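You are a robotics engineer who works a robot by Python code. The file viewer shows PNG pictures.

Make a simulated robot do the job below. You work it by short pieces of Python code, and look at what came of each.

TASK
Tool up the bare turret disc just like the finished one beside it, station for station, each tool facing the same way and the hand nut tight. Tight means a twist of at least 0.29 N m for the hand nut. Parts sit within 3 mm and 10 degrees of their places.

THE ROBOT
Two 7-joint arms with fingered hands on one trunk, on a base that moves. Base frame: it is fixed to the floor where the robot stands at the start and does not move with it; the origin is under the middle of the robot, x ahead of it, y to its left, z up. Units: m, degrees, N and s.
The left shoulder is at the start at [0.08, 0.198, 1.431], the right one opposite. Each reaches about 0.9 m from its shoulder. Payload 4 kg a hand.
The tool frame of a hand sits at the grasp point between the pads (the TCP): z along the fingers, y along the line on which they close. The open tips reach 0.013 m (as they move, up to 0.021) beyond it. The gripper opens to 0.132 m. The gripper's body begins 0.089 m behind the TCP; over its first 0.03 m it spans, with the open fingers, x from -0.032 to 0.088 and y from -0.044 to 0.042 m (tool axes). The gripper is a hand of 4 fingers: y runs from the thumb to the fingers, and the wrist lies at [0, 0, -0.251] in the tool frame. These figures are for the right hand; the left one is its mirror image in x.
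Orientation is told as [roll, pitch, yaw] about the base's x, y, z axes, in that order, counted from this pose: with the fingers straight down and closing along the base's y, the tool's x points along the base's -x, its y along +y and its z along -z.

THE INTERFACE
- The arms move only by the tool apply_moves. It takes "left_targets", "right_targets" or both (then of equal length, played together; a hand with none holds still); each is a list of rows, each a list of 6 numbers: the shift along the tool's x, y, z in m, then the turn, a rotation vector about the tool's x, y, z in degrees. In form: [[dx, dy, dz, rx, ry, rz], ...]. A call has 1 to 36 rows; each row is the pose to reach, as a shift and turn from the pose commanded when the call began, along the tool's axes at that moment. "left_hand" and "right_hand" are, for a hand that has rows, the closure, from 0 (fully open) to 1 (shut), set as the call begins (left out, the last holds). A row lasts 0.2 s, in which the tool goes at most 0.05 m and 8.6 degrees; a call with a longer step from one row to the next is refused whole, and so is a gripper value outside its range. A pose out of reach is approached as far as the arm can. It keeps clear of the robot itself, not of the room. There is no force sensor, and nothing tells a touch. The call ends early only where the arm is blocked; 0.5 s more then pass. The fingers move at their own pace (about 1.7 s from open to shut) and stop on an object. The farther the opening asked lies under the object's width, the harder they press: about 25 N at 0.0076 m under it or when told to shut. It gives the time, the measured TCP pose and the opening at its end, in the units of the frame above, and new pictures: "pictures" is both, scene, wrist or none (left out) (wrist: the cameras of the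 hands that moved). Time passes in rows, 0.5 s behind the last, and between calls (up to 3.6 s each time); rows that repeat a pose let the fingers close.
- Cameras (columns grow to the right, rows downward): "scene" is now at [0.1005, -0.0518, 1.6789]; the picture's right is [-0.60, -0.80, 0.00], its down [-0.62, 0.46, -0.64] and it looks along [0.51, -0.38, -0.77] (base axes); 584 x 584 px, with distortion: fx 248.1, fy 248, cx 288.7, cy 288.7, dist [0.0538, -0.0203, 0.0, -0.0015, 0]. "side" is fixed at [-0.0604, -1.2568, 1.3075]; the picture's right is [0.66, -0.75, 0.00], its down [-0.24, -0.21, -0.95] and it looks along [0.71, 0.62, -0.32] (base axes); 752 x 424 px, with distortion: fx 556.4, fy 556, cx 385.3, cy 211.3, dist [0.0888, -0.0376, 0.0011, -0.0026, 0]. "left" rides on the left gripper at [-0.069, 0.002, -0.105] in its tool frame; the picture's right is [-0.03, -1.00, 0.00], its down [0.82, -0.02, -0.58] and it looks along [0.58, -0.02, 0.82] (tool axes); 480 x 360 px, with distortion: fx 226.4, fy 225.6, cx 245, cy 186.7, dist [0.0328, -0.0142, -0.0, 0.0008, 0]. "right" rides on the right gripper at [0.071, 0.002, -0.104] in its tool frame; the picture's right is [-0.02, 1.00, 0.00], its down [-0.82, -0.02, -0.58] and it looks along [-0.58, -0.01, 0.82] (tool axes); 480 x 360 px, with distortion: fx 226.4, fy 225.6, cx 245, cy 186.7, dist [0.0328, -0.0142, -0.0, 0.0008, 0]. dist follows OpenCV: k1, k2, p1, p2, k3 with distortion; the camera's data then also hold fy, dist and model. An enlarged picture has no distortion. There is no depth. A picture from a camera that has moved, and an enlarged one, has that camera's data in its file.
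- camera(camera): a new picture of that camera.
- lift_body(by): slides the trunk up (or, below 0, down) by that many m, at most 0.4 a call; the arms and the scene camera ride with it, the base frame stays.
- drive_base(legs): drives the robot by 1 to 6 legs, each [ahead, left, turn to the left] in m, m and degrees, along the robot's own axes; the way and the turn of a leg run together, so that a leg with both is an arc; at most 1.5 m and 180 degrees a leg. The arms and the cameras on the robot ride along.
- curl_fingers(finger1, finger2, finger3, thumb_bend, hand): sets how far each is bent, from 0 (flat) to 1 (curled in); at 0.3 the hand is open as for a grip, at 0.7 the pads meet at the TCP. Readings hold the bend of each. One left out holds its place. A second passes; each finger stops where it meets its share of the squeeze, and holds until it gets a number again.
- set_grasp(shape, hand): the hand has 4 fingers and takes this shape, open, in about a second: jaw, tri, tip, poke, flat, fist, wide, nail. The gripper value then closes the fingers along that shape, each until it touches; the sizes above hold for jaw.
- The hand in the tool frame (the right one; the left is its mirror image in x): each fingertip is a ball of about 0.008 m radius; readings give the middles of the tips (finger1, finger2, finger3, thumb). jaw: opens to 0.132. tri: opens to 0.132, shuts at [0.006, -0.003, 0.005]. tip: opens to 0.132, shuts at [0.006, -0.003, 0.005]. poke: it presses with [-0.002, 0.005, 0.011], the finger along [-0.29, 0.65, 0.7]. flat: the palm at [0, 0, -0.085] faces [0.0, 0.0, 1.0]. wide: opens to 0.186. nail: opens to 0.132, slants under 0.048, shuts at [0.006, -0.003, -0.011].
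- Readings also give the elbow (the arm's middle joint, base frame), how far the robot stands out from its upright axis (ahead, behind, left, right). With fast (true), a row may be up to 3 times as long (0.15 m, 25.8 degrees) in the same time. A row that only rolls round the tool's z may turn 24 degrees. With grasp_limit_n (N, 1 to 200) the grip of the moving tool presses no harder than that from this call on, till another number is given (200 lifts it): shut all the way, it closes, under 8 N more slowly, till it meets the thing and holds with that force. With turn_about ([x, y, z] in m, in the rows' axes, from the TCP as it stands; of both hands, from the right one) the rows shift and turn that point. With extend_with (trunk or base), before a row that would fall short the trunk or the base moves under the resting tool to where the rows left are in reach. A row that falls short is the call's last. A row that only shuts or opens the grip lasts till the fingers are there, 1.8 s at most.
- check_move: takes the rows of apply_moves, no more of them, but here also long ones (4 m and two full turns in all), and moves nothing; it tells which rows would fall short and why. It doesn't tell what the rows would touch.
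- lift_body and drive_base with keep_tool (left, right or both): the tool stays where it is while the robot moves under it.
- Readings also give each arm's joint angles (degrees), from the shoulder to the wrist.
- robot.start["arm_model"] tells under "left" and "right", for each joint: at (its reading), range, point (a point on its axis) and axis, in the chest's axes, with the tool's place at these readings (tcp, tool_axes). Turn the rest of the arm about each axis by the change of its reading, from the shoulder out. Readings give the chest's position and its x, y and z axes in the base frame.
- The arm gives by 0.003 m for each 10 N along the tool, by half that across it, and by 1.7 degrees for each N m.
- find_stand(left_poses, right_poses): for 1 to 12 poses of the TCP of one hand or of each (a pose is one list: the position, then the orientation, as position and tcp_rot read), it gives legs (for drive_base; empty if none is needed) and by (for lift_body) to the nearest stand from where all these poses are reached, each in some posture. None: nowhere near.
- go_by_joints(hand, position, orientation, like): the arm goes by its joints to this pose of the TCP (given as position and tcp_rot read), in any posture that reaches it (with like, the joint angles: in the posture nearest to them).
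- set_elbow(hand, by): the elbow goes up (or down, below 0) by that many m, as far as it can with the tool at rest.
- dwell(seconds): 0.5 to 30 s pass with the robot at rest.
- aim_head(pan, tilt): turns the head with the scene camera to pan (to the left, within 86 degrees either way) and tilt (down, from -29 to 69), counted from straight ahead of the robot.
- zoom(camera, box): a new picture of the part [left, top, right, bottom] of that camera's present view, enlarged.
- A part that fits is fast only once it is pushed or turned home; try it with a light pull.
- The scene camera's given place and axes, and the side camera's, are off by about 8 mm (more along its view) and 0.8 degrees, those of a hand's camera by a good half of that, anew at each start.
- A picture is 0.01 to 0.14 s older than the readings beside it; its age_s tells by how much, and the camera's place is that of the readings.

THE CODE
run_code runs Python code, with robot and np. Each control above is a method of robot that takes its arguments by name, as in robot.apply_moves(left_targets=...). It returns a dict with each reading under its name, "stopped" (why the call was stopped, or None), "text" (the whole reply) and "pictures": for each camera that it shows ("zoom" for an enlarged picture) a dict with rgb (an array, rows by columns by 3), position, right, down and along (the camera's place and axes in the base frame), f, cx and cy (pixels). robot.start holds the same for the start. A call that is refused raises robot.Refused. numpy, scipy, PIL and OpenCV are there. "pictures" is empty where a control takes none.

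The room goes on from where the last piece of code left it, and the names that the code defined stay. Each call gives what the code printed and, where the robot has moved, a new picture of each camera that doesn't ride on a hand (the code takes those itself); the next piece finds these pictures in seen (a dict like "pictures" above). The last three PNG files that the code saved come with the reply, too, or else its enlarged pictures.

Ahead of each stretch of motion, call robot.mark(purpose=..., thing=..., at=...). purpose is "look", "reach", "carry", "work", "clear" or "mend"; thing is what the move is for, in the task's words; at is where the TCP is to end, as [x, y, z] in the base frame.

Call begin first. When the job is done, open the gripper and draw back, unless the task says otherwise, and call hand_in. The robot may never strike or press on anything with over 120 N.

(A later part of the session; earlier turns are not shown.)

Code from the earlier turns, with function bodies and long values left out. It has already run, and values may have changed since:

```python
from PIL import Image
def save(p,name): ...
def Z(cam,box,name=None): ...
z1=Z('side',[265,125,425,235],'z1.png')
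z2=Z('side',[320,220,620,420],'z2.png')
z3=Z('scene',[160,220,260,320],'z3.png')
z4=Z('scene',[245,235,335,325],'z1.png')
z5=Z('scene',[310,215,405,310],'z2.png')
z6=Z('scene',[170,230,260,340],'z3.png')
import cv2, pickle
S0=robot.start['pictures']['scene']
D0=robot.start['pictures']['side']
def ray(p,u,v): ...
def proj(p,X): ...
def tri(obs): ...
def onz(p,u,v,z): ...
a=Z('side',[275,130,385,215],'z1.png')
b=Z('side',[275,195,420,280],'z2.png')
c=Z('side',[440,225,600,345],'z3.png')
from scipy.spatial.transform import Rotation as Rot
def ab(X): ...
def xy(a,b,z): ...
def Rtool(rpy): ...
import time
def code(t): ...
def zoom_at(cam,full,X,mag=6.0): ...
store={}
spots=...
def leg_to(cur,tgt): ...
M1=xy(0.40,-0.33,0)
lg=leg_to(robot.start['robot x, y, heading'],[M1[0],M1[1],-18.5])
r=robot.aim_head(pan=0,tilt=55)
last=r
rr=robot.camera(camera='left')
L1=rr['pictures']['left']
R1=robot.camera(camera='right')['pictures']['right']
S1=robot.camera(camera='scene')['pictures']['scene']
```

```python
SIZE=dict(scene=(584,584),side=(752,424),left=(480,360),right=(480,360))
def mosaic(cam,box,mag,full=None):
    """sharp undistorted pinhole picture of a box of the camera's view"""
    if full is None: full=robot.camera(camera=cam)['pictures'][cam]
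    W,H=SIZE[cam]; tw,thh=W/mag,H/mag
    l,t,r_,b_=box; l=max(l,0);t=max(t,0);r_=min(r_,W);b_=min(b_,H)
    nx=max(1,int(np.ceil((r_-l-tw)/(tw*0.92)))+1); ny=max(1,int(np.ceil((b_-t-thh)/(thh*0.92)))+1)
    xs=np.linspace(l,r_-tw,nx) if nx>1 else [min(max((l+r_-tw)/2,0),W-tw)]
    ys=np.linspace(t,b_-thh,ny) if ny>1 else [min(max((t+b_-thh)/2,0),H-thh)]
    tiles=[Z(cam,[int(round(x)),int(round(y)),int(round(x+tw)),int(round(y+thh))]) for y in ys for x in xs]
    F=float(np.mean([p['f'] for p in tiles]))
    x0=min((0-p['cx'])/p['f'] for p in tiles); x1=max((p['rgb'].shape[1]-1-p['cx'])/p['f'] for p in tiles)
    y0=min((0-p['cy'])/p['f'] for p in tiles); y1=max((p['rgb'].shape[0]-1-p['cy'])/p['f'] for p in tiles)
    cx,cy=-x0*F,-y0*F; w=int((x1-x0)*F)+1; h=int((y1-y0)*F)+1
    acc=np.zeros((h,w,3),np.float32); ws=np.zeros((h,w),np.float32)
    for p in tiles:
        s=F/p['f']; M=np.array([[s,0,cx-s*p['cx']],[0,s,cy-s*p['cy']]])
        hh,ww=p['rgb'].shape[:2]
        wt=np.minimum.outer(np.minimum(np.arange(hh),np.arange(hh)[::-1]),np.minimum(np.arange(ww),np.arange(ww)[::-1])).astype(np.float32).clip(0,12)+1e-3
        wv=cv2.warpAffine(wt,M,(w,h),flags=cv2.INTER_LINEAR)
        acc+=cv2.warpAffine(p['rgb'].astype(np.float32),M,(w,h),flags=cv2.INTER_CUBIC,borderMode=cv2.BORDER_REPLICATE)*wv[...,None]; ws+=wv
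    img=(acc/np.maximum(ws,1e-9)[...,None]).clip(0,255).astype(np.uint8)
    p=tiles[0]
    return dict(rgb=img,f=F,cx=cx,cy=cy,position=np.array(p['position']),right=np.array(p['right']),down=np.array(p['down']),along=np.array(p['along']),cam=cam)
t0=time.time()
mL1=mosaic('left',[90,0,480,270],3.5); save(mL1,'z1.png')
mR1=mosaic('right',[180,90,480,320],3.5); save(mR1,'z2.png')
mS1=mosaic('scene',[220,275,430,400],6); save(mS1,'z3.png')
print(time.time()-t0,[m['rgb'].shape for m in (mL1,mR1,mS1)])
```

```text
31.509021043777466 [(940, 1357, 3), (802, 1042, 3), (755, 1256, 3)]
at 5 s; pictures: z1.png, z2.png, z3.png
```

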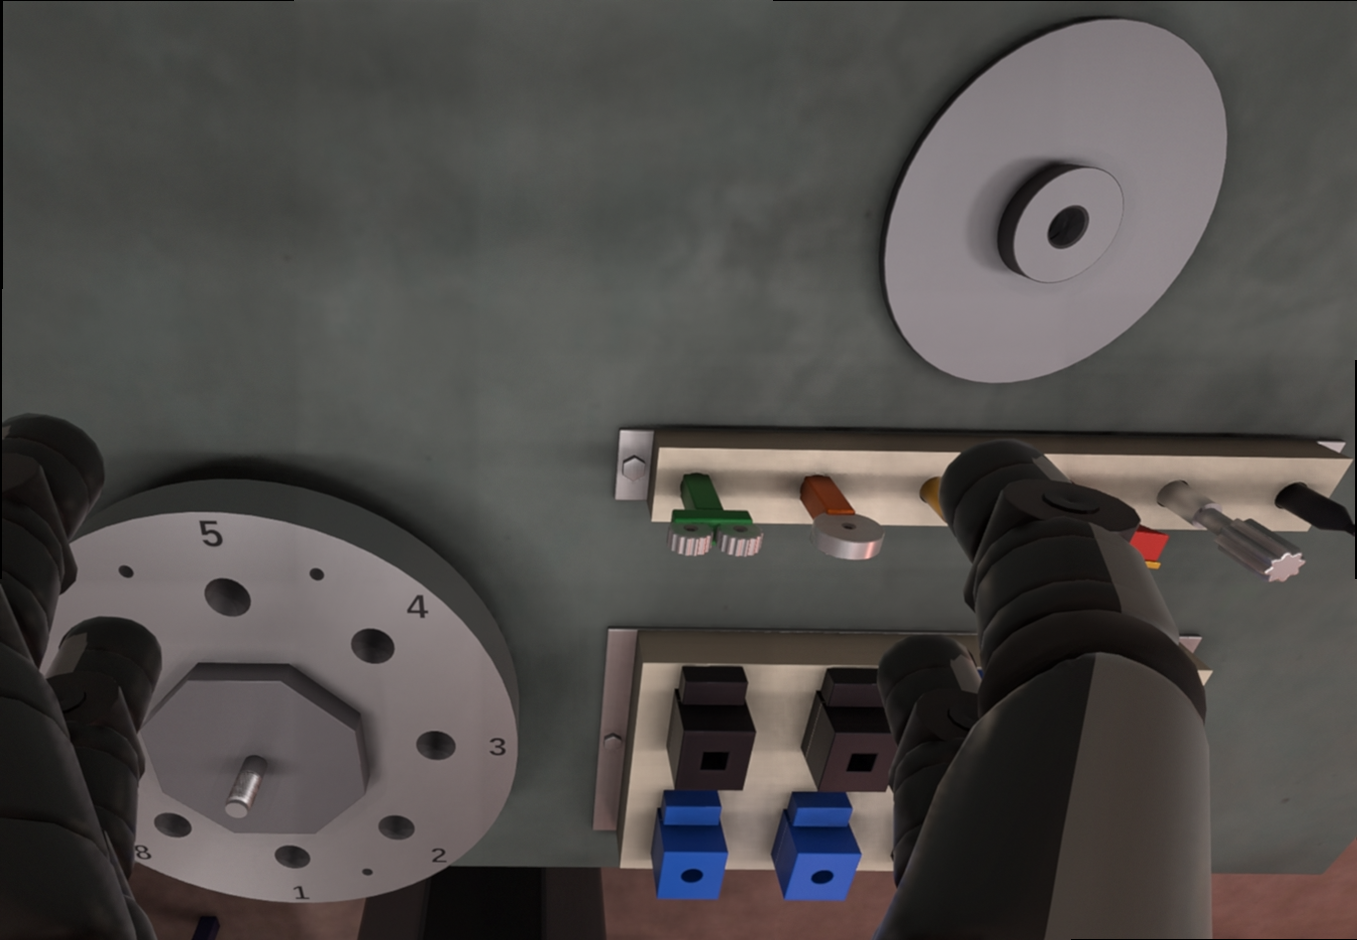

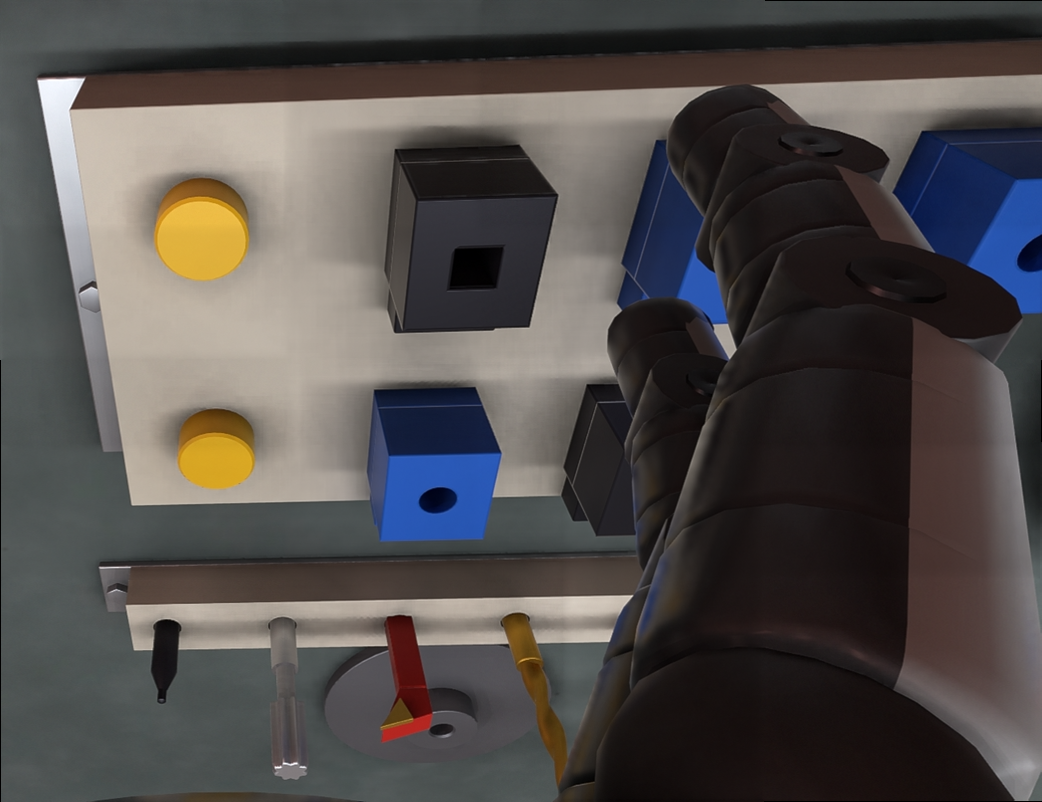

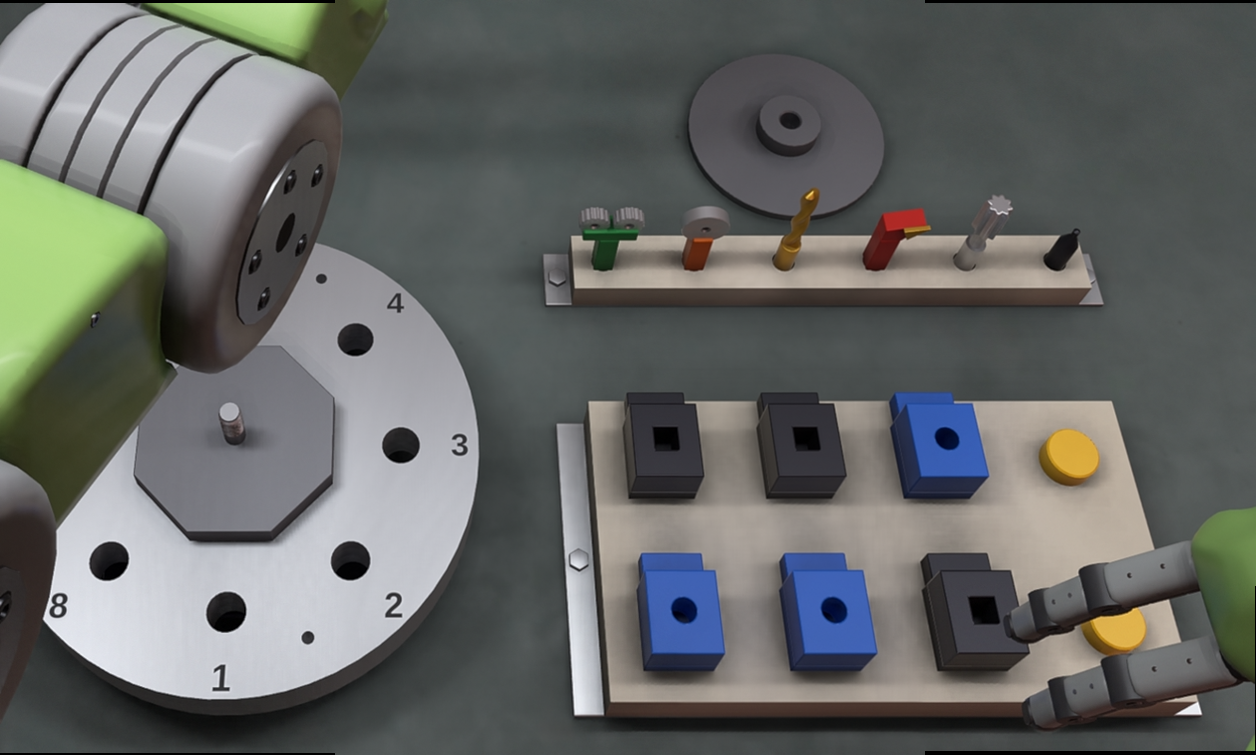

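```python
from scipy.optimize import least_squares
for p in (z1,z2,a,b,c): p['cam']='side'; p['shot']='D'
for p in (z3,z4,z5,z6): p['cam']='scene'; p['shot']='S0'
for k,p in store.items():
    p['cam']='side' if k[0]=='D' else 'scene'; p['shot']=k.split('_')[0]
mL1['shot']='L1'; mR1['shot']='R1'; mS1['shot']='S1'
clk=[(mL1,dict(h5=(227,597),h4=(373,646),h3=(436,745),h2=(397,827),h1=(293,856),h8=(173,825),n45=(317,574),n56=(126,571),n12=(367,872),stud=(237,809),B1=(714,760),B2=(861,762),F1=(692,875),F2=(822,877),plate=(1068,227),ream=(1284,567))),
(mR1,dict(PF=(202,238),PB=(216,459),F3=(476,267),B3=(438,499),plate=(441,730),ream=(290,772),punch=(162,700))),
(mS1,dict(h1=(226,611),h2=(350,560),h3=(401,445),h4=(355,340),h8=(109,560),n12=(307,637),n45=(321,278),stud=(230,411),B1=(666,438),B2=(806,438),B3=(947,438),F1=(684,610),F2=(834,609),F3=(984,609),PB=(1071,452),plate=(790,120),ream=(1000,205),punch=(1077,231),drill=(813,190))),
(z4,dict(h1=(313,347),h2=(390,294),h3=(393,220),h4=(325,168),h5=(229,163),h6=(153,209),h7=(141,282),h8=(207,341),n12=(382,345),n45=(280,139),n56=(167,165),n67=(106,243),stud=(269,201))),
(z5,dict(F1=(215,363),F2=(312,339),F3=(405,314),B1=(158,278),B2=(251,255),B3=(341,233),PB=(418,234),PF=(484,311),plate=(147,109),drill=(197,104),ream=(319,92),punch=(371,109))),
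(b,dict(h1=(185,216),h2=(310,253),h3=(481,243),h4=(581,193),h5=(556,138),h8=(181,159),n12=(199,256),n45=(632,161),n56=(532,106),stud=(375,73))),
(z2,dict(F1=(154,122),F2=(204,159),F3=(262,204),B1=(250,97),B2=(304,131),B3=(366,170),PB=(435,244),PF=(327,283))),
(c,dict(drill=(318,74),ream=(487,186),punch=(579,301))),
(z3,dict(fnut=(257,258),nut=(202,148))),(z1,dict(fnut=(310,157),nut=(593,224))),(store['S1_fin'],dict(fnut=(273,301),nut=(375,47)))]
def campose(v,P):
    R=np.stack([v['right'],v['down'],v['along']],1); U,_,Vt=np.linalg.svd(R); R=U@Vt
    m=P.get('m_'+v['cam'],np.zeros(6)); s=P.get('s_'+v.get('shot',''),np.zeros(6))
    o=np.array(v['position'])+R@m[:3]+s[:3]
    return o, Rot.from_rotvec(s[3:]).as_matrix()@R@Rot.from_rotvec(m[3:]).as_matrix()
def pj(v,P,X,oR=None):
    o,R=oR if oR is not None else campose(v,P); Y=(np.atleast_2d(X)-o)@R
    return np.stack([Y[:,0]/Y[:,2]*v['f']+v['cx'],Y[:,1]/Y[:,2]*v['f']+v['cy']],1)
def solve(P,free,resfun,loss='linear',fs=1.0,nfev=30):
    """free: name -> (mean,sigma)"""
    names=list(free); sz=[np.size(P[n]) for n in names]; idx=np.cumsum([0]+sz)
    x0=np.concatenate([np.ravel(P[n]) for n in names]).astype(float)
    mu=np.concatenate([np.broadcast_to(free[n][0],(s,)) for n,s in zip(names,sz)]); sg=np.concatenate([np.broadcast_to(free[n][1],(s,)) for n,s in zip(names,sz)])
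    def up(x):
        Q=dict(P)
        for i,n in enumerate(names): Q[n]=x[idx[i]:idx[i+1]].copy() if np.ndim(P[n]) else float(x[idx[i]])
        return Q
    def f(x):
        r=resfun(up(x))
        if loss!='linear': r=np.sign(r)*fs*np.sqrt(np.log1p((r/fs)**2))
        return np.concatenate([r,(x-mu)/sg])
    s=least_squares(f,x0,x_scale=np.minimum(sg,0.01),max_nfev=nfev,diff_step=None)
    try: sd=np.sqrt(np.diag(np.linalg.inv(s.jac.T@s.jac)))
    except Exception: sd=np.zeros_like(x0)
    return up(s.x),{n:sd[idx[i]:idx[i+1]] for i,n in enumerate(names)}
P={}; free={}
d2r=np.pi/180
MS=dict(scene=[.006,.006,.01]+[.6*d2r]*3,side=[.006,.006,.01]+[.6*d2r]*3,left=[.0035,.0035,.005]+[.35*d2r]*3,right=[.0035,.0035,.005]+[.35*d2r]*3)
for k in MS: P['m_'+k]=np.zeros(6); free['m_'+k]=(0,np.array(MS[k]))
for k in ('S0','S1','L1','R1'): P['s_'+k]=np.zeros(6); free['s_'+k]=(0,np.array([.0006]*3+[.08*d2r]*3))
names=sorted({n for v,d in clk for n in d})
for n in names:
    obs=[(v,*d[n]) for v,d in clk if n in d]
    X=tri(obs)[0] if len({o[0]['shot'] for o in obs})>1 else onz(*obs[0],0.898)
    P['p_'+n]=X; free['p_'+n]=(X,0.05)
def res(Q):
    out=[]
    for v,d in clk:
        out.append((pj(v,Q,np.array([Q['p_'+n] for n in d]))-np.array(list(d.values()))).ravel())
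    hz=np.array([Q['p_'+n][2] for n in names if n[0] in 'hn' and n[1].isdigit()]); out.append((hz-hz.mean())/0.0002)
    hz=np.array([Q['p_'+n][2] for n in names if n[0] in 'BF']); out.append((hz-hz.mean())/0.0002)
    return np.concatenate(out)
P,sd=solve(P,free,res)
print('rms',res(P).std(),abs(res(P)).max())
for k in P:
    if k[0] in 'ms': print(k,P[k][:3]*1e3,P[k][3:]/d2r,'sd',sd[k][:3]*1e3,sd[k][3:]/d2r)
for n in names: print(n,ab(P['p_'+n]),sd['p_'+n]*1e3)
```

```text
rms 0.35485053445532144 1.0861486658358785
m_scene [ 3.6167 -0.106   6.5234] [ 0.2967 -0.2862 -0.4223] sd [2.9197 2.7137 3.5637] [0.1296 0.1486 0.1407]
m_side [-1.7369  4.0972 -4.2217] [-0.1136 -0.0821  0.2053] sd [3.314  2.9346 4.2706] [0.109  0.1503 0.1057]
m_left [1.3259 4.107  0.0096] [-0.1476  0.3185  0.0449] sd [2.2486 2.4396 2.6766] [0.1534 0.1818 0.1526]
m_right [2.1279 2.0473 3.559 ] [-0.2425 -0.2162  0.0764] sd [2.49   2.3732 2.7484] [0.1967 0.2355 0.2011]
s_S0 [-0.0563  0.108   0.0142] [-0.0082  0.0055 -0.0089] sd [0.5872 0.5872 0.5702] [0.0669 0.0643 0.0621]
s_S1 [ 0.0888 -0.1225 -0.0422] [ 0.0084 -0.0078  0.0171] sd [0.5871 0.5816 0.568 ] [0.0663 0.0659 0.0622]
s_L1 [-0.1056 -0.0093  0.0696] [-0.0121  0.0116  0.0078] sd [0.5956 0.5949 0.5967] [0.0783 0.0784 0.0783]
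s_R1 [ 0.0951  0.0326 -0.0072] [-0.0108 -0.0096 -0.0098] sd [0.5959 0.5954 0.5965] [0.079  0.0786 0.0784]
B1 [ 0.8213 -0.4693  0.9047] [2.2914 2.1643 2.5884]
B2 [ 0.8224 -0.5441  0.9047] [2.3303 2.2447 2.5885]
B3 [ 0.8235 -0.6192  0.9047] [2.3816 2.3321 2.5864]
F1 [ 0.7314 -0.4709  0.9047] [2.3242 2.1649 2.5893]
F2 [ 0.7325 -0.5457  0.9048] [2.3658 2.2385 2.5895]
F3 [ 0.734  -0.6207  0.9047] [2.3942 2.3137 2.5854]
PB [ 0.8254 -0.6935  0.8823] [2.4619 2.4618 2.6535]
PF [ 0.7354 -0.6947  0.883 ] [2.4847 2.4316 2.6785]
drill [ 0.9528 -0.5568  0.9442] [2.3564 2.3133 2.6406]
fnut [0.9214 0.0801 0.9509] [2.6158 2.2765 2.9201]
h1 [ 0.7297 -0.2411  0.8958] [2.2821 2.1019 2.6417]
h2 [ 0.7563 -0.3027  0.8959] [2.2649 2.0894 2.6367]
h3 [ 0.8187 -0.3276  0.8958] [2.2531 2.089  2.6354]
h4 [ 0.8804 -0.3007  0.8958] [2.2595 2.0941 2.6391]
h5 [ 0.9053 -0.238   0.8959] [2.2831 2.1173 2.6451]
h6 [ 0.8784 -0.1764  0.8959] [2.4879 2.1992 2.6445]
h7 [ 0.8161 -0.1518  0.8959] [2.4419 2.1751 2.6445]
h8 [ 0.7544 -0.1786  0.8959] [2.2948 2.1229 2.6471]
n12 [ 0.7177 -0.2828  0.8959] [2.2806 2.0975 2.638 ]
n45 [ 0.9185 -0.2796  0.8958] [2.273 2.104 2.642]
n56 [ 0.9172 -0.1963  0.8959] [2.3029 2.1448 2.6484]
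n67 [ 0.8572 -0.1384  0.8959] [2.4919 2.1847 2.6445]
nut [1.1791 0.1259 0.8552] [3.3309 2.4855 3.113 ]
plate [ 1.0594 -0.5764  0.8566] [2.4075 2.4701 2.765 ]
punch [ 0.955  -0.7216  0.8981] [2.4999 2.5787 2.6452]
ream [ 0.954  -0.6668  0.9294] [2.3998 2.4647 2.5998]
stud [ 0.8176 -0.24    0.9415] [2.2432 2.0763 2.6446]
at 5 s; pictures: none, as the robot has not moved
```

```python
src=r'''
from scipy.ndimage import map_coordinates
def Rz(t): c,s=np.cos(t),np.sin(t); return np.array([[c,-s,0],[s,c,0],[0,0,1.]])
def pose(q):
    R=Rz(q[3])
    if len(q)>4: R=Rot.from_rotvec([q[4],q[5],0]).as_matrix()@R
    return np.array(q[:3]),R
class G:
    """edge samples (point, tangent, seen flag) of one rigid thing in its own frame; e is the eye in that frame"""
    def __init__(s,e): s.e=e; s.X=[]; s.T=[]; s.V=[]; s.sol=[]
    def add(s,X,T,V): s.X.append(X); s.T.append(np.broadcast_to(T,X.shape)); s.V.append(np.broadcast_to(V,(len(X),)))
    def seg(s,p,q,n=8,v=True):
        p=np.array(p,float);q=np.array(q,float);t=np.linspace(.12,.88,n)[:,None]; s.add(p+t*(q-p),(q-p)/np.linalg.norm(q-p),v)
    def circ(s,c,r,n=24,mode='all'):
        t=(np.arange(n)+.5)*2*np.pi/n; N=np.stack([np.cos(t),np.sin(t),0*t],1); X=np.array(c)+r*N
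        fr=((s.e-X)*N).sum(1)/np.linalg.norm(s.e-X,axis=1)
        v={'all':True,'front':fr>0.03,'back':fr<-0.03}[mode]
        s.add(X,np.stack([-np.sin(t),np.cos(t),0*t],1),v)
    def sil(s,c,z0,z1,r0,r1=None,n=6):
        r1=r0 if r1 is None else r1; d=s.e[:2]-np.array(c[:2]); D=np.linalg.norm(d); a0=np.arctan2(d[1],d[0])
        re=r0+(r1-r0)*(s.e[2]-z0)/(z1-z0); ok=abs(re/D)<0.98; da=np.arccos(np.clip(re/D,-1,1))
        for sg in (1,-1):
            u=np.array([np.cos(a0+sg*da),np.sin(a0+sg*da)]); s.seg([*(c[:2]+r0*u),z0],[*(c[:2]+r1*u),z1],n,ok)
    def prism(s,poly,z0,z1,n=8,top=True,bot=True,vert=True,solid=True):
        poly=np.array(poly,float); m=len(poly); E=np.roll(poly,-1,0)-poly; N=np.stack([E[:,1],-E[:,0]],1); N/=np.linalg.norm(N,axis=1)[:,None]
        fr=((s.e[:2]-poly)*N).sum(1)>0; up=s.e[2]>z1
        for i in range(m):
            j=(i+1)%m
            if top: s.seg([*poly[i],z1],[*poly[j],z1],n,up or fr[i])
            if bot: s.seg([*poly[i],z0],[*poly[j],z0],n,fr[i])
            if vert: s.seg([*poly[i],z0],[*poly[i],z1],max(3,n*2//3),fr[i] or fr[i-1])
        if solid: s.solid(poly,z0,z1)
    def solid(s,poly,z0,z1):
        poly=np.array(poly,float); E=np.roll(poly,-1,0)-poly; N=np.stack([E[:,1],-E[:,0],0*E[:,0]],1); N/=np.linalg.norm(N,axis=1)[:,None]
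        s.sol.append((np.vstack([N,[0,0,1],[0,0,-1]]),np.r_[(N[:,:2]*poly).sum(1),z1,-z0]))
    def scyl(s,c,r,z0,z1):
        t=np.arange(16)*np.pi/8; s.solid(np.array(c[:2])+r*np.stack([np.cos(t),np.sin(t)],1),z0,z1)
def rect(x0,x1,y0,y1): return [(x0,y0),(x1,y0),(x1,y1),(x0,y1)]
O2=np.zeros(2)
def stn(k): return np.pi+(k-1)*np.pi/4      # angle of station k in the disc frame (x from station 1 to 5)
def m_disc(g,P):
    R,rs,rh,rn,rnh,ap,hh,th=P['d_disc']
    g.circ([0,0,0],R,90)
    for k in range(1,9): g.circ([rs*np.cos(stn(k)),rs*np.sin(stn(k)),0],rh,20)
    for k in (1.5,4.5,5.5,6.5): g.circ([rn*np.cos(stn(k)),rn*np.sin(stn(k)),0],rnh,10)
    t=(np.arange(8)+.5)*np.pi/4; g.prism(ap/np.cos(np.pi/8)*np.stack([np.cos(t),np.sin(t)],1),0,hh,6,vert=False)
    g.scyl(O2,R,-th,0)
def m_stud(g,P):
    r,h=P['d_stud']; g.sil(O2,P['d_disc'][6],h,r); g.circ([0,0,h],r,12); g.scyl(O2,r,0,h)
def m_hold(g,P,sq):
    xa,xb,w,H,xt,wt,ht,rr,hs=P['d_hold']
    g.prism(rect(-xa,xb,-w,w),0,H,10,bot=False); g.prism(rect(xb,xt,-wt,wt),0,ht,5,bot=False)
    pl=np.array(rect(-xa,xb,-w,w))
    for i,fr in ((0,g.e[1]<-w),(2,g.e[1]>w),(3,g.e[0]<-xa)): g.seg([*pl[i],0],[*pl[(i+1)%4],0],8,fr)
    if sq: g.prism(rect(-hs,hs,-hs,hs),H-1e-4,H,5,bot=False,vert=False,solid=False)
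    else: g.circ([0,0,H],rr,20)
def m_plug(g,P):
    r,h=P['d_plug']; g.circ([0,0,h],r,32,'back'); g.circ([0,0,0],r,32,'front'); g.sil(O2,0,h,r,n=4); g.scyl(O2,r,0,h)
def m_noz(g,P):
    r,h1,r2,h2,r3,h3=P['d_noz']; g.circ([0,0,0],r,20,'front'); g.sil(O2,0,h1,r); g.sil(O2,h2,h3,r2,r3); g.circ([0,0,h3],r3,10,'back'); g.scyl(O2,r,0,h1); g.scyl(O2,r2,h1,h3)
def m_plate(g,P):
    R,t,rb,hb,rh=P['d_plate']; g.circ([0,0,t],R,60); g.circ([0,0,hb],rb,30); g.circ([0,0,t],rb,30,'front'); g.circ([0,0,hb],rh,16); g.scyl(O2,rb,0,hb); g.scyl(O2,R,0,t)
MOD=dict(disc=m_disc,stud=m_stud,black=lambda g,P:m_hold(g,P,1),blue=lambda g,P:m_hold(g,P,0),plug=m_plug,noz=m_noz,plate=m_plate)
def geom(ob,P,eye):
    kind,q=ob; q=q(P) if callable(q) else P[q]
    t,R=q if isinstance(q,tuple) else pose(q)
    g=G(R.T@(eye-t)); MOD[kind](g,P)
    return np.vstack(g.X)@R.T+t,np.vstack(g.T)@R.T,np.concatenate(g.V),[(N@R.T,d+N@R.T@t) for N,d in g.sol]
def hidden(X,eye,sols,eps=0.0003):
    D=eye-X; out=np.zeros(len(X),bool)
    for N,d in sols:
        num=(d-eps)-X@N.T; den=D@N.T
        with np.errstate(divide='ignore',invalid='ignore'): tt=num/den
        lo=np.where(den<0,tt,-np.inf).max(1).clip(0,None); hi=np.where(den>0,tt,np.inf).min(1).clip(None,1)
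        out|=lo<hi
    return out
def fimg(v):
    if 'fl' not in v: v['fl']=cv2.GaussianBlur((v['rgb'].astype(np.float32)/255)**0.7*255,(0,0),0.7)
    return v['fl']
def match(v,obs,P,rng,occ=(),thr=2.0):
    oR=campose(v,P); gs=[geom(o,P,oR[0]) for o in obs]; sols=[s for g in gs for s in g[3]]+[s for o in occ for s in geom(o,P,oR[0])[3]]
    X=np.vstack([g[0] for g in gs]);T=np.vstack([g[1] for g in gs]);V=np.concatenate([g[2] for g in gs])
    V=V&((X-oR[0])@oR[1][:,2]>0.01)
    u=pj(v,P,X,oR); t=pj(v,P,X+1e-4*T,oR)-u; t/=np.linalg.norm(t,axis=1)[:,None]+1e-12; n=np.stack([-t[:,1],t[:,0]],1)
    H,W=v['rgb'].shape[:2]; V=V&(u[:,0]>rng+4)&(u[:,0]<W-rng-5)&(u[:,1]>rng+4)&(u[:,1]<H-rng-5)
    V[V]=~hidden(X[V],oR[0],sols)
    if v.get('mask') is not None: V[V]=v['mask'][u[V,1].astype(int),u[V,0].astype(int)]==0
    i=np.flatnonzero(V); im=fimg(v); s=np.arange(-rng-1,rng+1.01,0.5)
    if len(i)==0: return dict(v=v,obs=obs,i=i,n=n[i],m=u[i],w=np.zeros(0),allu=u[i])
    prof=0
    for k in (-1.5,0,1.5):
        q=u[i,None]+s[None,:,None]*n[i,None]+k*t[i,None]
        prof=prof+np.stack([map_coordinates(im[...,ch],[q[...,1],q[...,0]],order=1) for ch in range(3)],-1)/3
    gr=np.linalg.norm(prof[:,2:]-prof[:,:-2],axis=2)/np.sqrt(3); ss=s[1:-1]
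    pk=np.zeros_like(gr); pk[:,1:-1]=np.where((gr[:,1:-1]>=gr[:,:-2])&(gr[:,1:-1]>=gr[:,2:]),gr[:,1:-1],0)
    j=(pk*np.exp(-.5*(ss/(rng*.8))**2)).argmax(1).clip(1,len(ss)-2); ar=np.arange(len(i))
    g0,g1,g2=gr[ar,j-1],gr[ar,j],gr[ar,j+1]; off=ss[j]+0.25*(g0-g2)/np.minimum(g0-2*g1+g2,-1e-6)
    ok=(pk[ar,j]>thr)&(abs(off)<rng+.5)
    return dict(v=v,obs=obs,i=i[ok],n=n[i][ok],m=(u[i]+off[:,None]*n[i])[ok],w=np.minimum(1,g1/8)[ok],allu=u[i])
def mres(M,P):
    v=M['v']; oR=campose(v,P); X=np.vstack([geom(o,P,oR[0])[0] for o in M['obs']])[M['i']]
    return ((pj(v,P,X,oR)-M['m'])*M['n']).sum(1)
def efit(P,free,views,rngs=(6,3,2),extra=None,sig=1.0,nfev=8,verb=True):
    for rng in rngs:
        Ms=[match(v[0],v[1],P,rng,v[2] if len(v)>2 else ()) for v in views]; Ms=[M for M in Ms if len(M['i'])]
        def f(Q): return np.concatenate([mres(M,Q)*M['w']/sig for M in Ms]+([extra(Q)] if extra else []))
        P,sd=solve(P,free,f,'cauchy',max(0.6,rng/3)/sig,nfev)
    if verb: print('edges',[(len(M['i']),len(M['allu']),round(float(np.median(abs(mres(M,P)))),2)) for M in Ms])
    return P,sd,Ms
def draw(v,obs,P,name,occ=(),crop=True,up=None,gam=0.7,pad=40):
    M=match(v,obs,P,2,occ); u=M['allu']; im=((v['rgb']/255.)**gam*255).astype(np.uint8); x0=y0=0
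    if crop and len(u):
        x0,y0=np.maximum(u.min(0)-pad,0).astype(int); x1,y1=(u.max(0)+pad).astype(int); im=im[y0:y1,x0:x1]
    if up is None: up=max(1,min(4,1000/max(im.shape[:2])))
    im=cv2.resize(im,None,fx=up,fy=up,interpolation=cv2.INTER_CUBIC)
    for p in u: cv2.circle(im,tuple((((p-[x0,y0]+.5)*up-.5)*16).astype(int).tolist()),20,(0,255,0),-1,cv2.LINE_AA,4)
    if name: Image.fromarray(im).save(name)
    return im
def polymask(v,polys):
    m=np.zeros(v['rgb'].shape[:2],np.uint8)
    for p in polys: cv2.fillPoly(m,[np.array(p,np.int32)],1)
    v['mask']=m
'''
open('lib1.py','w').write(src); exec(src)
yaw0=np.radians(-17.55)
P['disc']=np.r_[P['p_stud'][:2],P['p_h1'][2],yaw0]
P['d_disc']=np.array([0.125,0.088,0.0095,0.108,0.003,0.052,0.012,0.03]); P['d_stud']=np.array([0.005,0.0455])
P['d_hold']=np.array([0.022,0.022,0.018,0.032,0.036,0.015,0.012,0.0065,0.0065]); P['d_plug']=np.array([0.015,0.010])
P['d_plate']=np.array([0.06,0.004,0.019,0.016,0.006])
for n in ('B1','B2','B3','F1','F2','F3'): P[n]=np.r_[P['p_'+n][:2],0.9047-0.032,yaw0]
for n in ('PB','PF'): P[n]=np.r_[P['p_'+n][:2],0.9047-0.032,0]
P['plate']=np.r_[P['p_plate'][:2],0.8566-0.016,0]
kinds=dict(B1='black',B2='black',B3='blue',F1='blue',F2='blue',F3='black',PB='plug',PF='plug',plate='plate',disc='disc')
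OB=lambda *ns:[(kinds[n],n) for n in ns]
allob=OB(*kinds)+[('stud','disc')]
draw(mS1,allob,P,'z1.png',crop=False);draw(mR1,allob,P,'z2.png',crop=False);draw(store['D_tray'],allob,P,'z3.png',crop=False);
```

```text
at 5 s; pictures: z1.png, z2.png, z3.png
```

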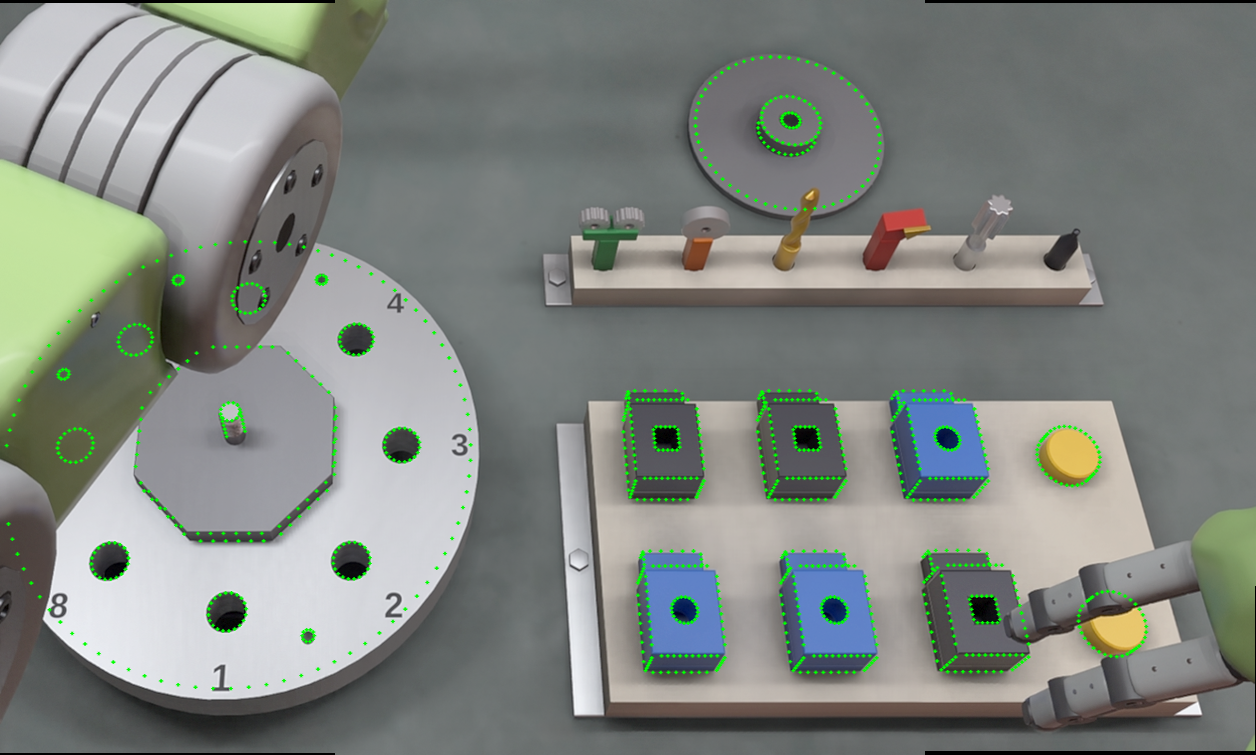

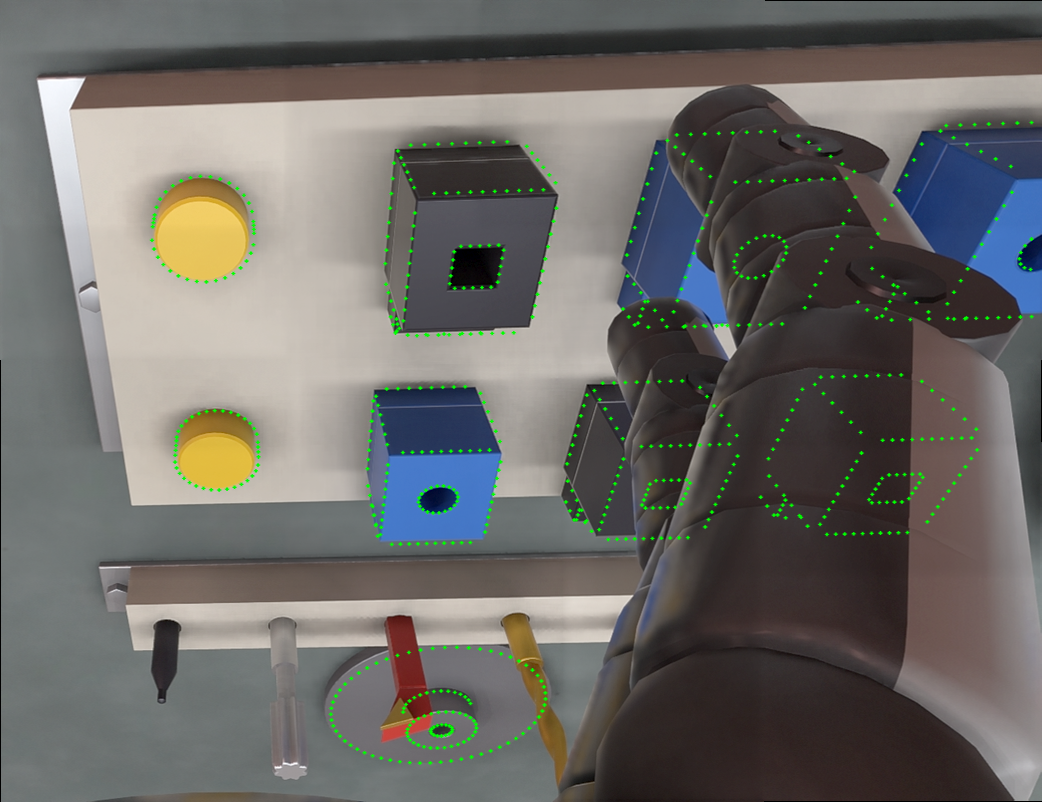

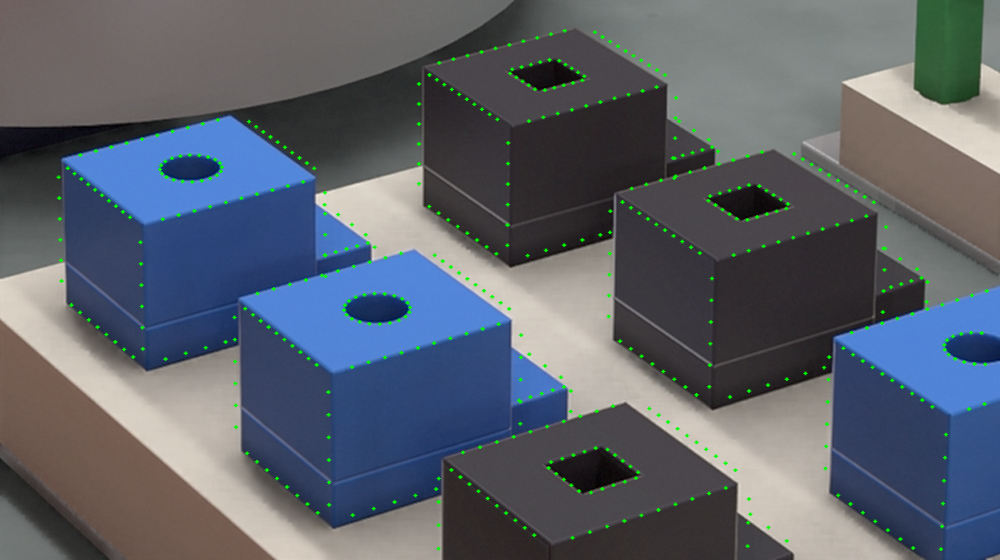

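```python
polymask(mS1,[[(0,0),(390,0),(345,110),(345,180),(300,300),(230,378),(180,380),(58,540),(58,620),(0,730)],[(1000,610),(1256,490),(1256,755),(1020,735)],[(780,180),(830,180),(830,270),(770,270)]])
polymask(mR1,[[(660,110),(740,75),(900,150),(930,240),(1042,310),(1042,802),(550,802),(625,550),(600,330),(650,290),(700,290)],[(380,610),(440,610),(440,750),(378,750)],[(495,610),(570,610),(570,802),(530,802)]])
polymask(mL1,[[(0,405),(110,420),(80,610),(168,620),(150,800),(165,940),(0,940)],[(935,430),(1150,480),(1220,700),(1220,940),(870,940),(872,640),(965,625)]])
P['d_disc'][0]=0.13; P['d_hold']=np.array([0.021,0.021,0.018,0.0325,0.035,0.015,0.012,0.0064,0.0064]); P['d_plug']=np.array([0.014,0.010]); P['d_plate'][0]=0.063
D_=[('disc','disc'),('stud','disc')]; HOL=OB('B1','B2','B3','F1','F2','F3'); PL=OB('PB','PF')
views=[(mS1,allob),(mR1,HOL+PL+OB('plate')),(mL1,allob),(store['S0_bare'],D_),(store['S0_tray'],OB('B1','B2','B3','F2','F3')+PL),(store['D_bare'],D_,HOL),(store['D_tray'],HOL),(store['D_tray2'],HOL+PL),(store['S0_rack'],OB('plate')),(store['D_rack2'],OB('plate'))]
fr={k:free[k] for k in free if k[0] in 'ms'}
for k in ('d_disc','d_stud','d_hold','d_plug','d_plate'): fr[k]=(P[k].copy(),0.003)
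for k in kinds: fr[k]=(P[k].copy(),np.array([.01,.01,.01,.05]))
def extra(Q):
    z=np.array([Q[n][2] for n in ('B1','B2','B3','F1','F2','F3','PB','PF')]); return (z-z.mean())/0.00005
t0=time.time()
P,sd,Ms=efit(P,fr,views,(5,3,2),extra,nfev=5); print(time.time()-t0)
def report(P,sd):
    for k in sd:
        if k[:2] in ('m_','s_'): print(k,P[k][:3]*1e3,P[k][3:]/d2r,'sd',(sd[k][:3]*1e3).round(2),(sd[k][3:]/d2r).round(2))
        elif k[:2]=='d_': print(k,(P[k]*1e3).round(2))
        else: print(k,P[k][:3],(P[k][3:]/d2r).round(2),(sd[k][:3]*1e3).round(2))
report(P,sd)
draw(mL1,allob,P,'z1.png',crop=False);draw(store['D_bare'],D_,P,'z2.png',crop=False);draw(store['D_tray2'],allob,P,'z3.png',crop=False);
```

```text
edges [(1040, 1044, 0.2), (414, 431, 0.23), (836, 837, 0.21), (386, 386, 0.12), (589, 592, 0.23), (354, 356, 0.15), (518, 518, 0.36), (388, 388, 0.29), (97, 120, 0.34), (63, 120, 0.37)]
234.9651198387146
m_scene [ 1.3553 -0.8052  6.1022] [ 0.2539 -0.1703 -0.5504] sd [1.99 1.86 2.91] [0.06 0.09 0.1 ]
m_side [-0.8382  3.244  -5.2775] [-0.1513 -0.1266  0.1491] sd [2.65 2.   3.2 ] [0.02 0.1  0.04]
m_left [ 0.6714  3.8806 -0.3878] [-0.1412  0.413   0.0172] sd [1.79 1.86 2.09] [0.08 0.11 0.12]
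m_right [2.1824 2.3784 1.5782] [-0.1918 -0.354  -0.0897] sd [2.02 1.94 2.15] [0.09 0.11 0.12]
s_S0 [0.0638 0.0828 0.2132] [ 0.0024  0.0148 -0.0042] sd [0.58 0.58 0.5 ] [0.06 0.06 0.06]
s_S1 [-0.0379 -0.1109 -0.2263] [-0.0017 -0.0179  0.0132] sd [0.58 0.57 0.5 ] [0.06 0.06 0.06]
s_L1 [-0.0915  0.0078  0.0703] [-0.0152  0.0122  0.0118] sd [0.59 0.59 0.6 ] [0.08 0.08 0.08]
s_R1 [0.0872 0.0373 0.0218] [-0.0201 -0.0035 -0.0068] sd [0.59 0.59 0.6 ] [0.08 0.08 0.08]
d_disc [129.97  87.97  10.   108.96   2.97  51.82  14.29  30.  ]
d_stud [ 5.05 45.98]
d_hold [20.96 19.87 18.01 33.77 34.91 15.74 13.48  6.18  6.27]
d_plug [13.84 13.09]
d_plate [63.75  3.13 19.54 16.75  6.57]
B1 [ 0.6303 -0.7056  0.871 ] [-17.57] [1.75 1.7  1.99]
B2 [ 0.6077 -0.7772  0.8711] [-17.64] [1.8  1.76 1.99]
B3 [ 0.5849 -0.8487  0.8711] [-17.52] [1.85 1.84 1.99]
F1 [ 0.5443 -0.6786  0.871 ] [-17.57] [1.8  1.7  1.99]
F2 [ 0.5218 -0.7501  0.8711] [-17.57] [1.84 1.77 1.99]
F3 [ 0.4992 -0.8218  0.8712] [-17.56] [1.89 1.84 1.99]
PB [ 0.5623 -0.9202  0.871 ] [-0.] [1.92 1.92 1.99]
PF [ 0.4765 -0.8932  0.8711] [0.] [1.96 1.92 1.99]
plate [ 0.8225 -0.8828  0.8393] [-0.] [1.82 1.86 2.82]
disc [ 0.6992 -0.4863  0.8957] [-17.5] [1.68 1.6  1.99]
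at 5 s; pictures: z1.png, z2.png, z3.png
```

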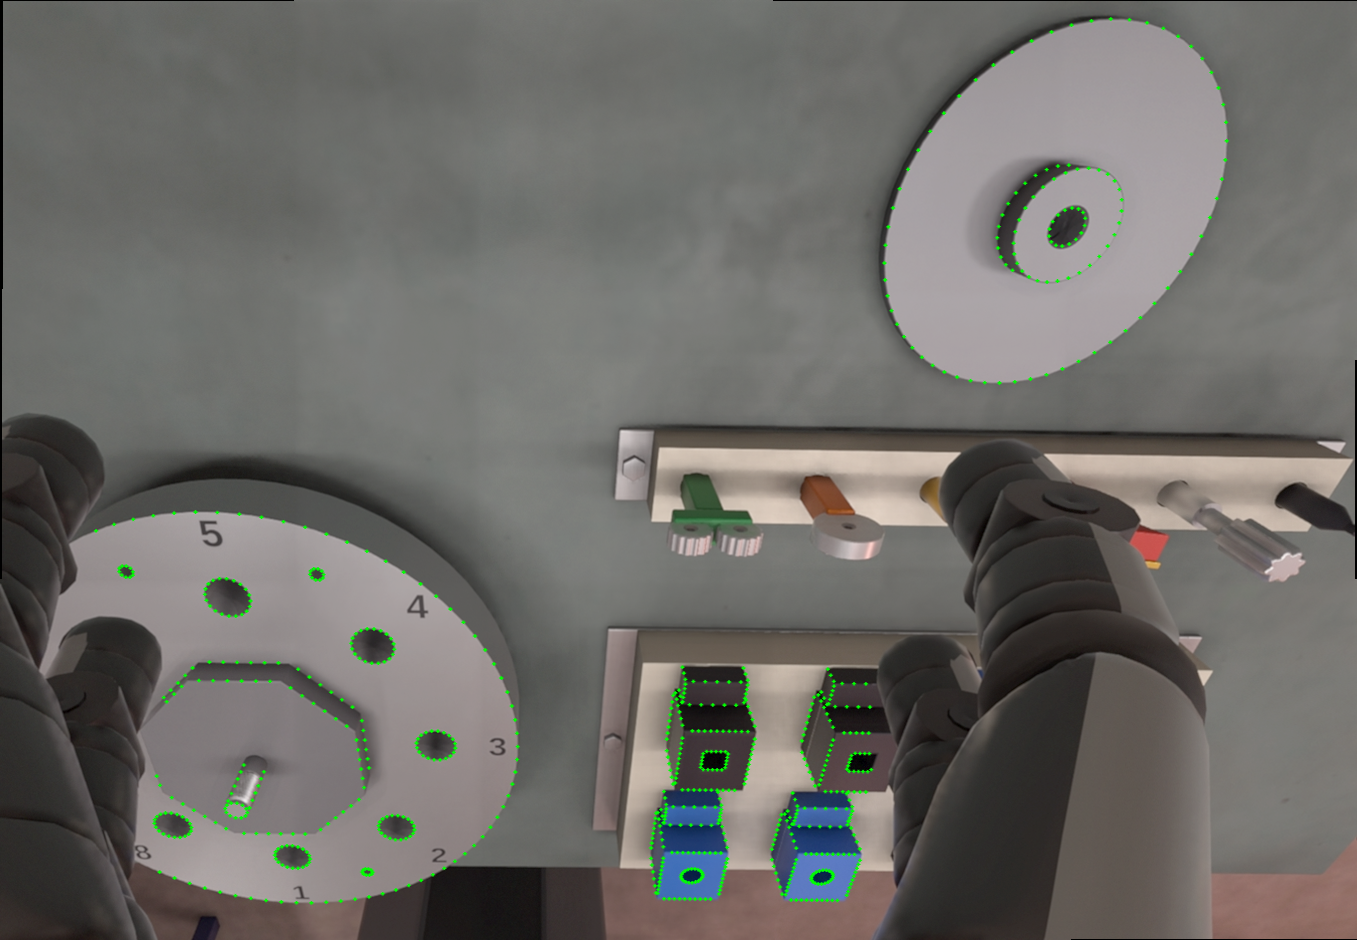

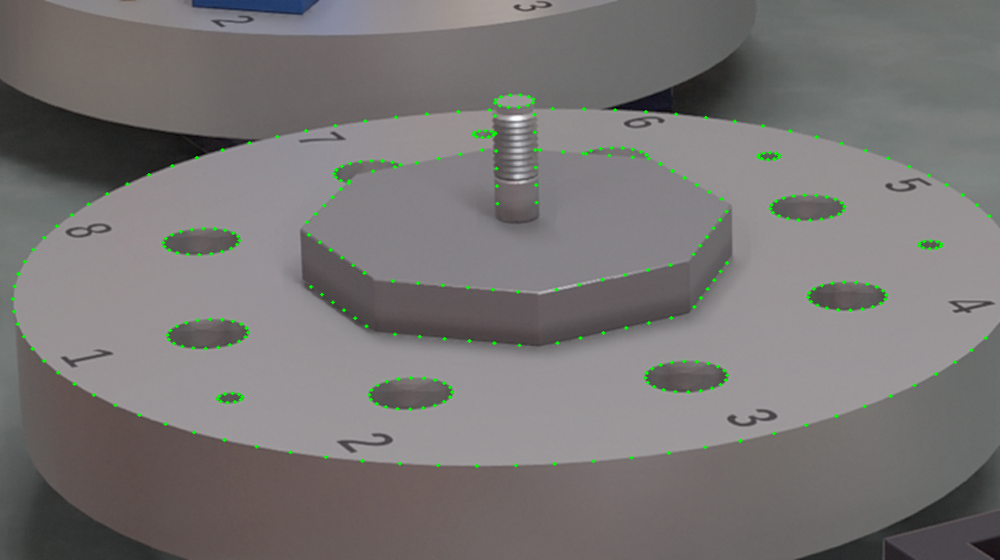

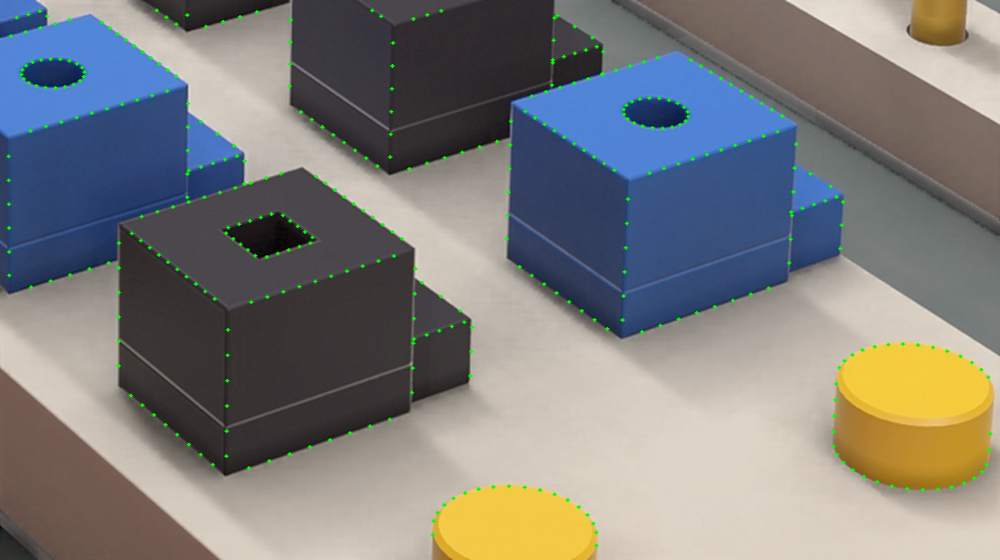

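```python
f1=mosaic('side',[340,190,500,340],4); save(f1,'z1.png')
f2=Z('left',[140,150,230,220]); 
im=((f2['rgb']/255.)**0.6*255).astype(np.uint8); Image.fromarray(cv2.resize(im,None,fx=2,fy=2,interpolation=cv2.INTER_CUBIC)).save('z2.png')
f3=mosaic('left',[0,100,200,360],2.5)
Image.fromarray(((f3['rgb']/255.)**0.55*255).astype(np.uint8)).save('z3.png')
```

```text
at 5 s; pictures: z1.png, z2.png, z3.png
```

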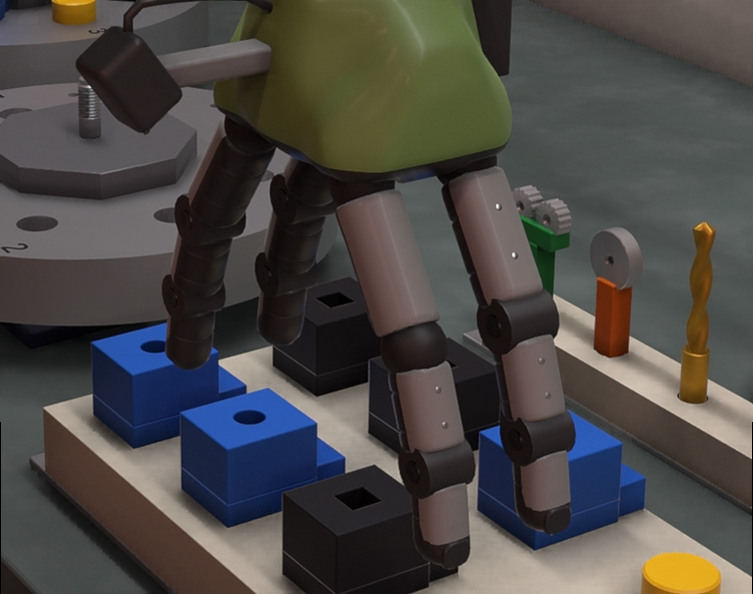

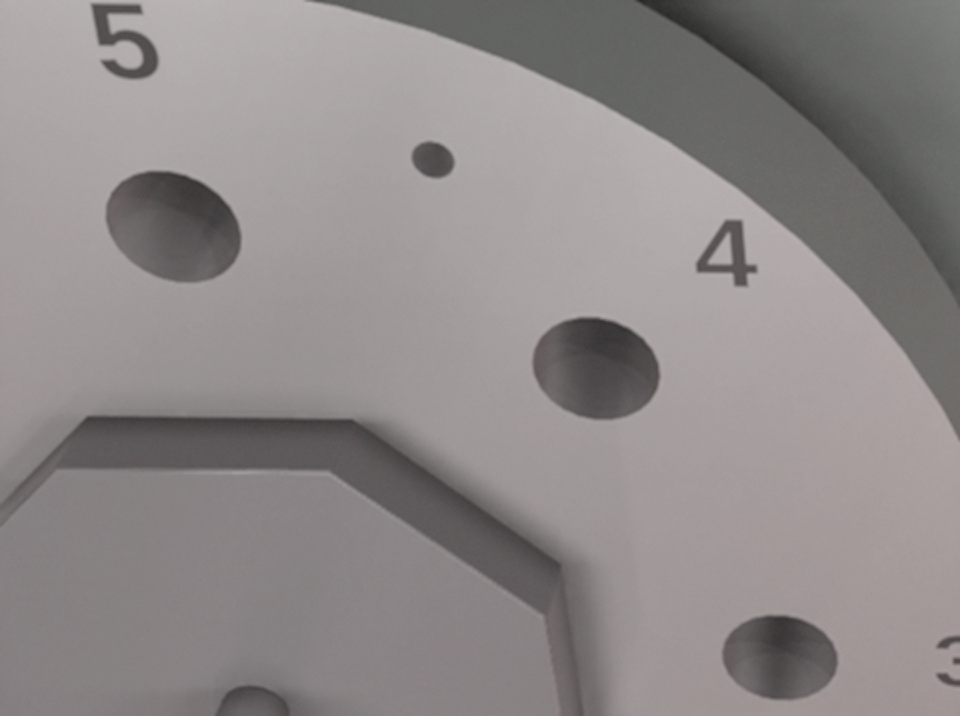

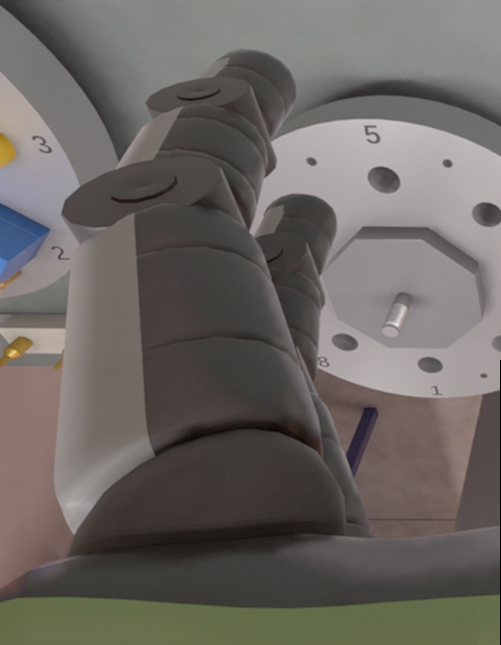

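```python
def rayP(v,P,u,w):
    o,R=campose(v,P); d=R@np.array([(u-v['cx'])/v['f'],(w-v['cy'])/v['f'],1]); return o,d/np.linalg.norm(d)
def triP(obs,P):
    A=np.zeros((3,3));bb=np.zeros(3);rs=[]
    for v,u,w in obs:
        o,d=rayP(v,P,u,w);M=np.eye(3)-np.outer(d,d);A+=M;bb+=M@o;rs.append((o,M))
    X=np.linalg.solve(A,bb); return X,np.array([np.linalg.norm(M@(X-o))*1e3 for o,M in rs]).round(2)
def onzP(v,P,u,w,z):
    o,d=rayP(v,P,u,w); return o+d*(z-o[2])/d[2]
def toD(X): return np.r_[(Rz(P['disc'][3]).T@(np.array(X)-P['disc'][:3]))[:2],X[2]]
def frD(x,y,z): X=P['disc'][:3]+Rz(P['disc'][3])@np.array([x,y,0]); X[2]=z; return X
Dn=store['D_noz']
for i,(u1,u2) in enumerate(zip([(224,469),(293,451),(362,432),(432,413)],[(344,129),(382,160),(422,193),(464,228)])):
    X,e=triP([(z6,*u1),(Dn,*u2)],P); print(toD(X),e)
    P['N%d'%(4-i)]=np.r_[X[:2],X[2]-0.027,0]; kinds['N%d'%(4-i)]='noz'
P['d_noz']=np.array([0.0058,0.012,0.0022,0.016,0.0016,0.027])
NZ=OB('N1','N2','N3','N4')
fr={k:(P[k].copy(),np.array([.005,.005,.005,.01])) for k in ('N1','N2','N3','N4')}; fr['d_noz']=(P['d_noz'].copy(),np.array([.002,1e-5,.001,1e-5,.001,.003]))
P,sd,Ms=efit(P,fr,[(Dn,NZ),(store['S0_noz'],NZ)],(4,3,2)); report(P,sd)
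for k in ('N1','N2','N3','N4'): print(toD(P[k][:3]))
draw(Dn,NZ,P,'z1.png');draw(store['S0_noz'],NZ,P,'z2.png');
print(toD(np.r_[last['robot x, y, heading'][:2],0]), toD(last['left_position']), toD(last['right_position']))
```

```text
[-0.1099  0.3678  0.886 ] [0.37 0.37]
[-0.1095  0.3196  0.8855] [0.23 0.23]
[-0.1093  0.27    0.8856] [0.52 0.52]
[-0.1099  0.2187  0.8863] [0.83 0.83]
edges [(98, 130, 0.12), (120, 123, 0.1)]
N1 [ 0.6604 -0.2435  0.8563] [-0.] [0.13 0.13 0.33]
N2 [ 0.6755 -0.1958  0.8562] [-0.] [0.13 0.13 0.34]
N3 [ 0.6905 -0.1482  0.8563] [-0.] [0.14 0.14 0.33]
N4 [ 0.7054 -0.1006  0.8561] [-0.] [0.14 0.13 0.34]
d_noz [ 6.32 12.    2.86 16.    2.05 29.1 ]
[-0.11    0.22    0.8563]
[-0.11    0.2699  0.8562]
[-0.11    0.3199  0.8563]
[-0.11    0.3697  0.8561]
[-0.4253 -0.0874  0.    ] [ 0.2131 -0.1376  1.0921] [-0.1324 -0.4454  0.9871]
at 5 s; pictures: z1.png, z2.png
```

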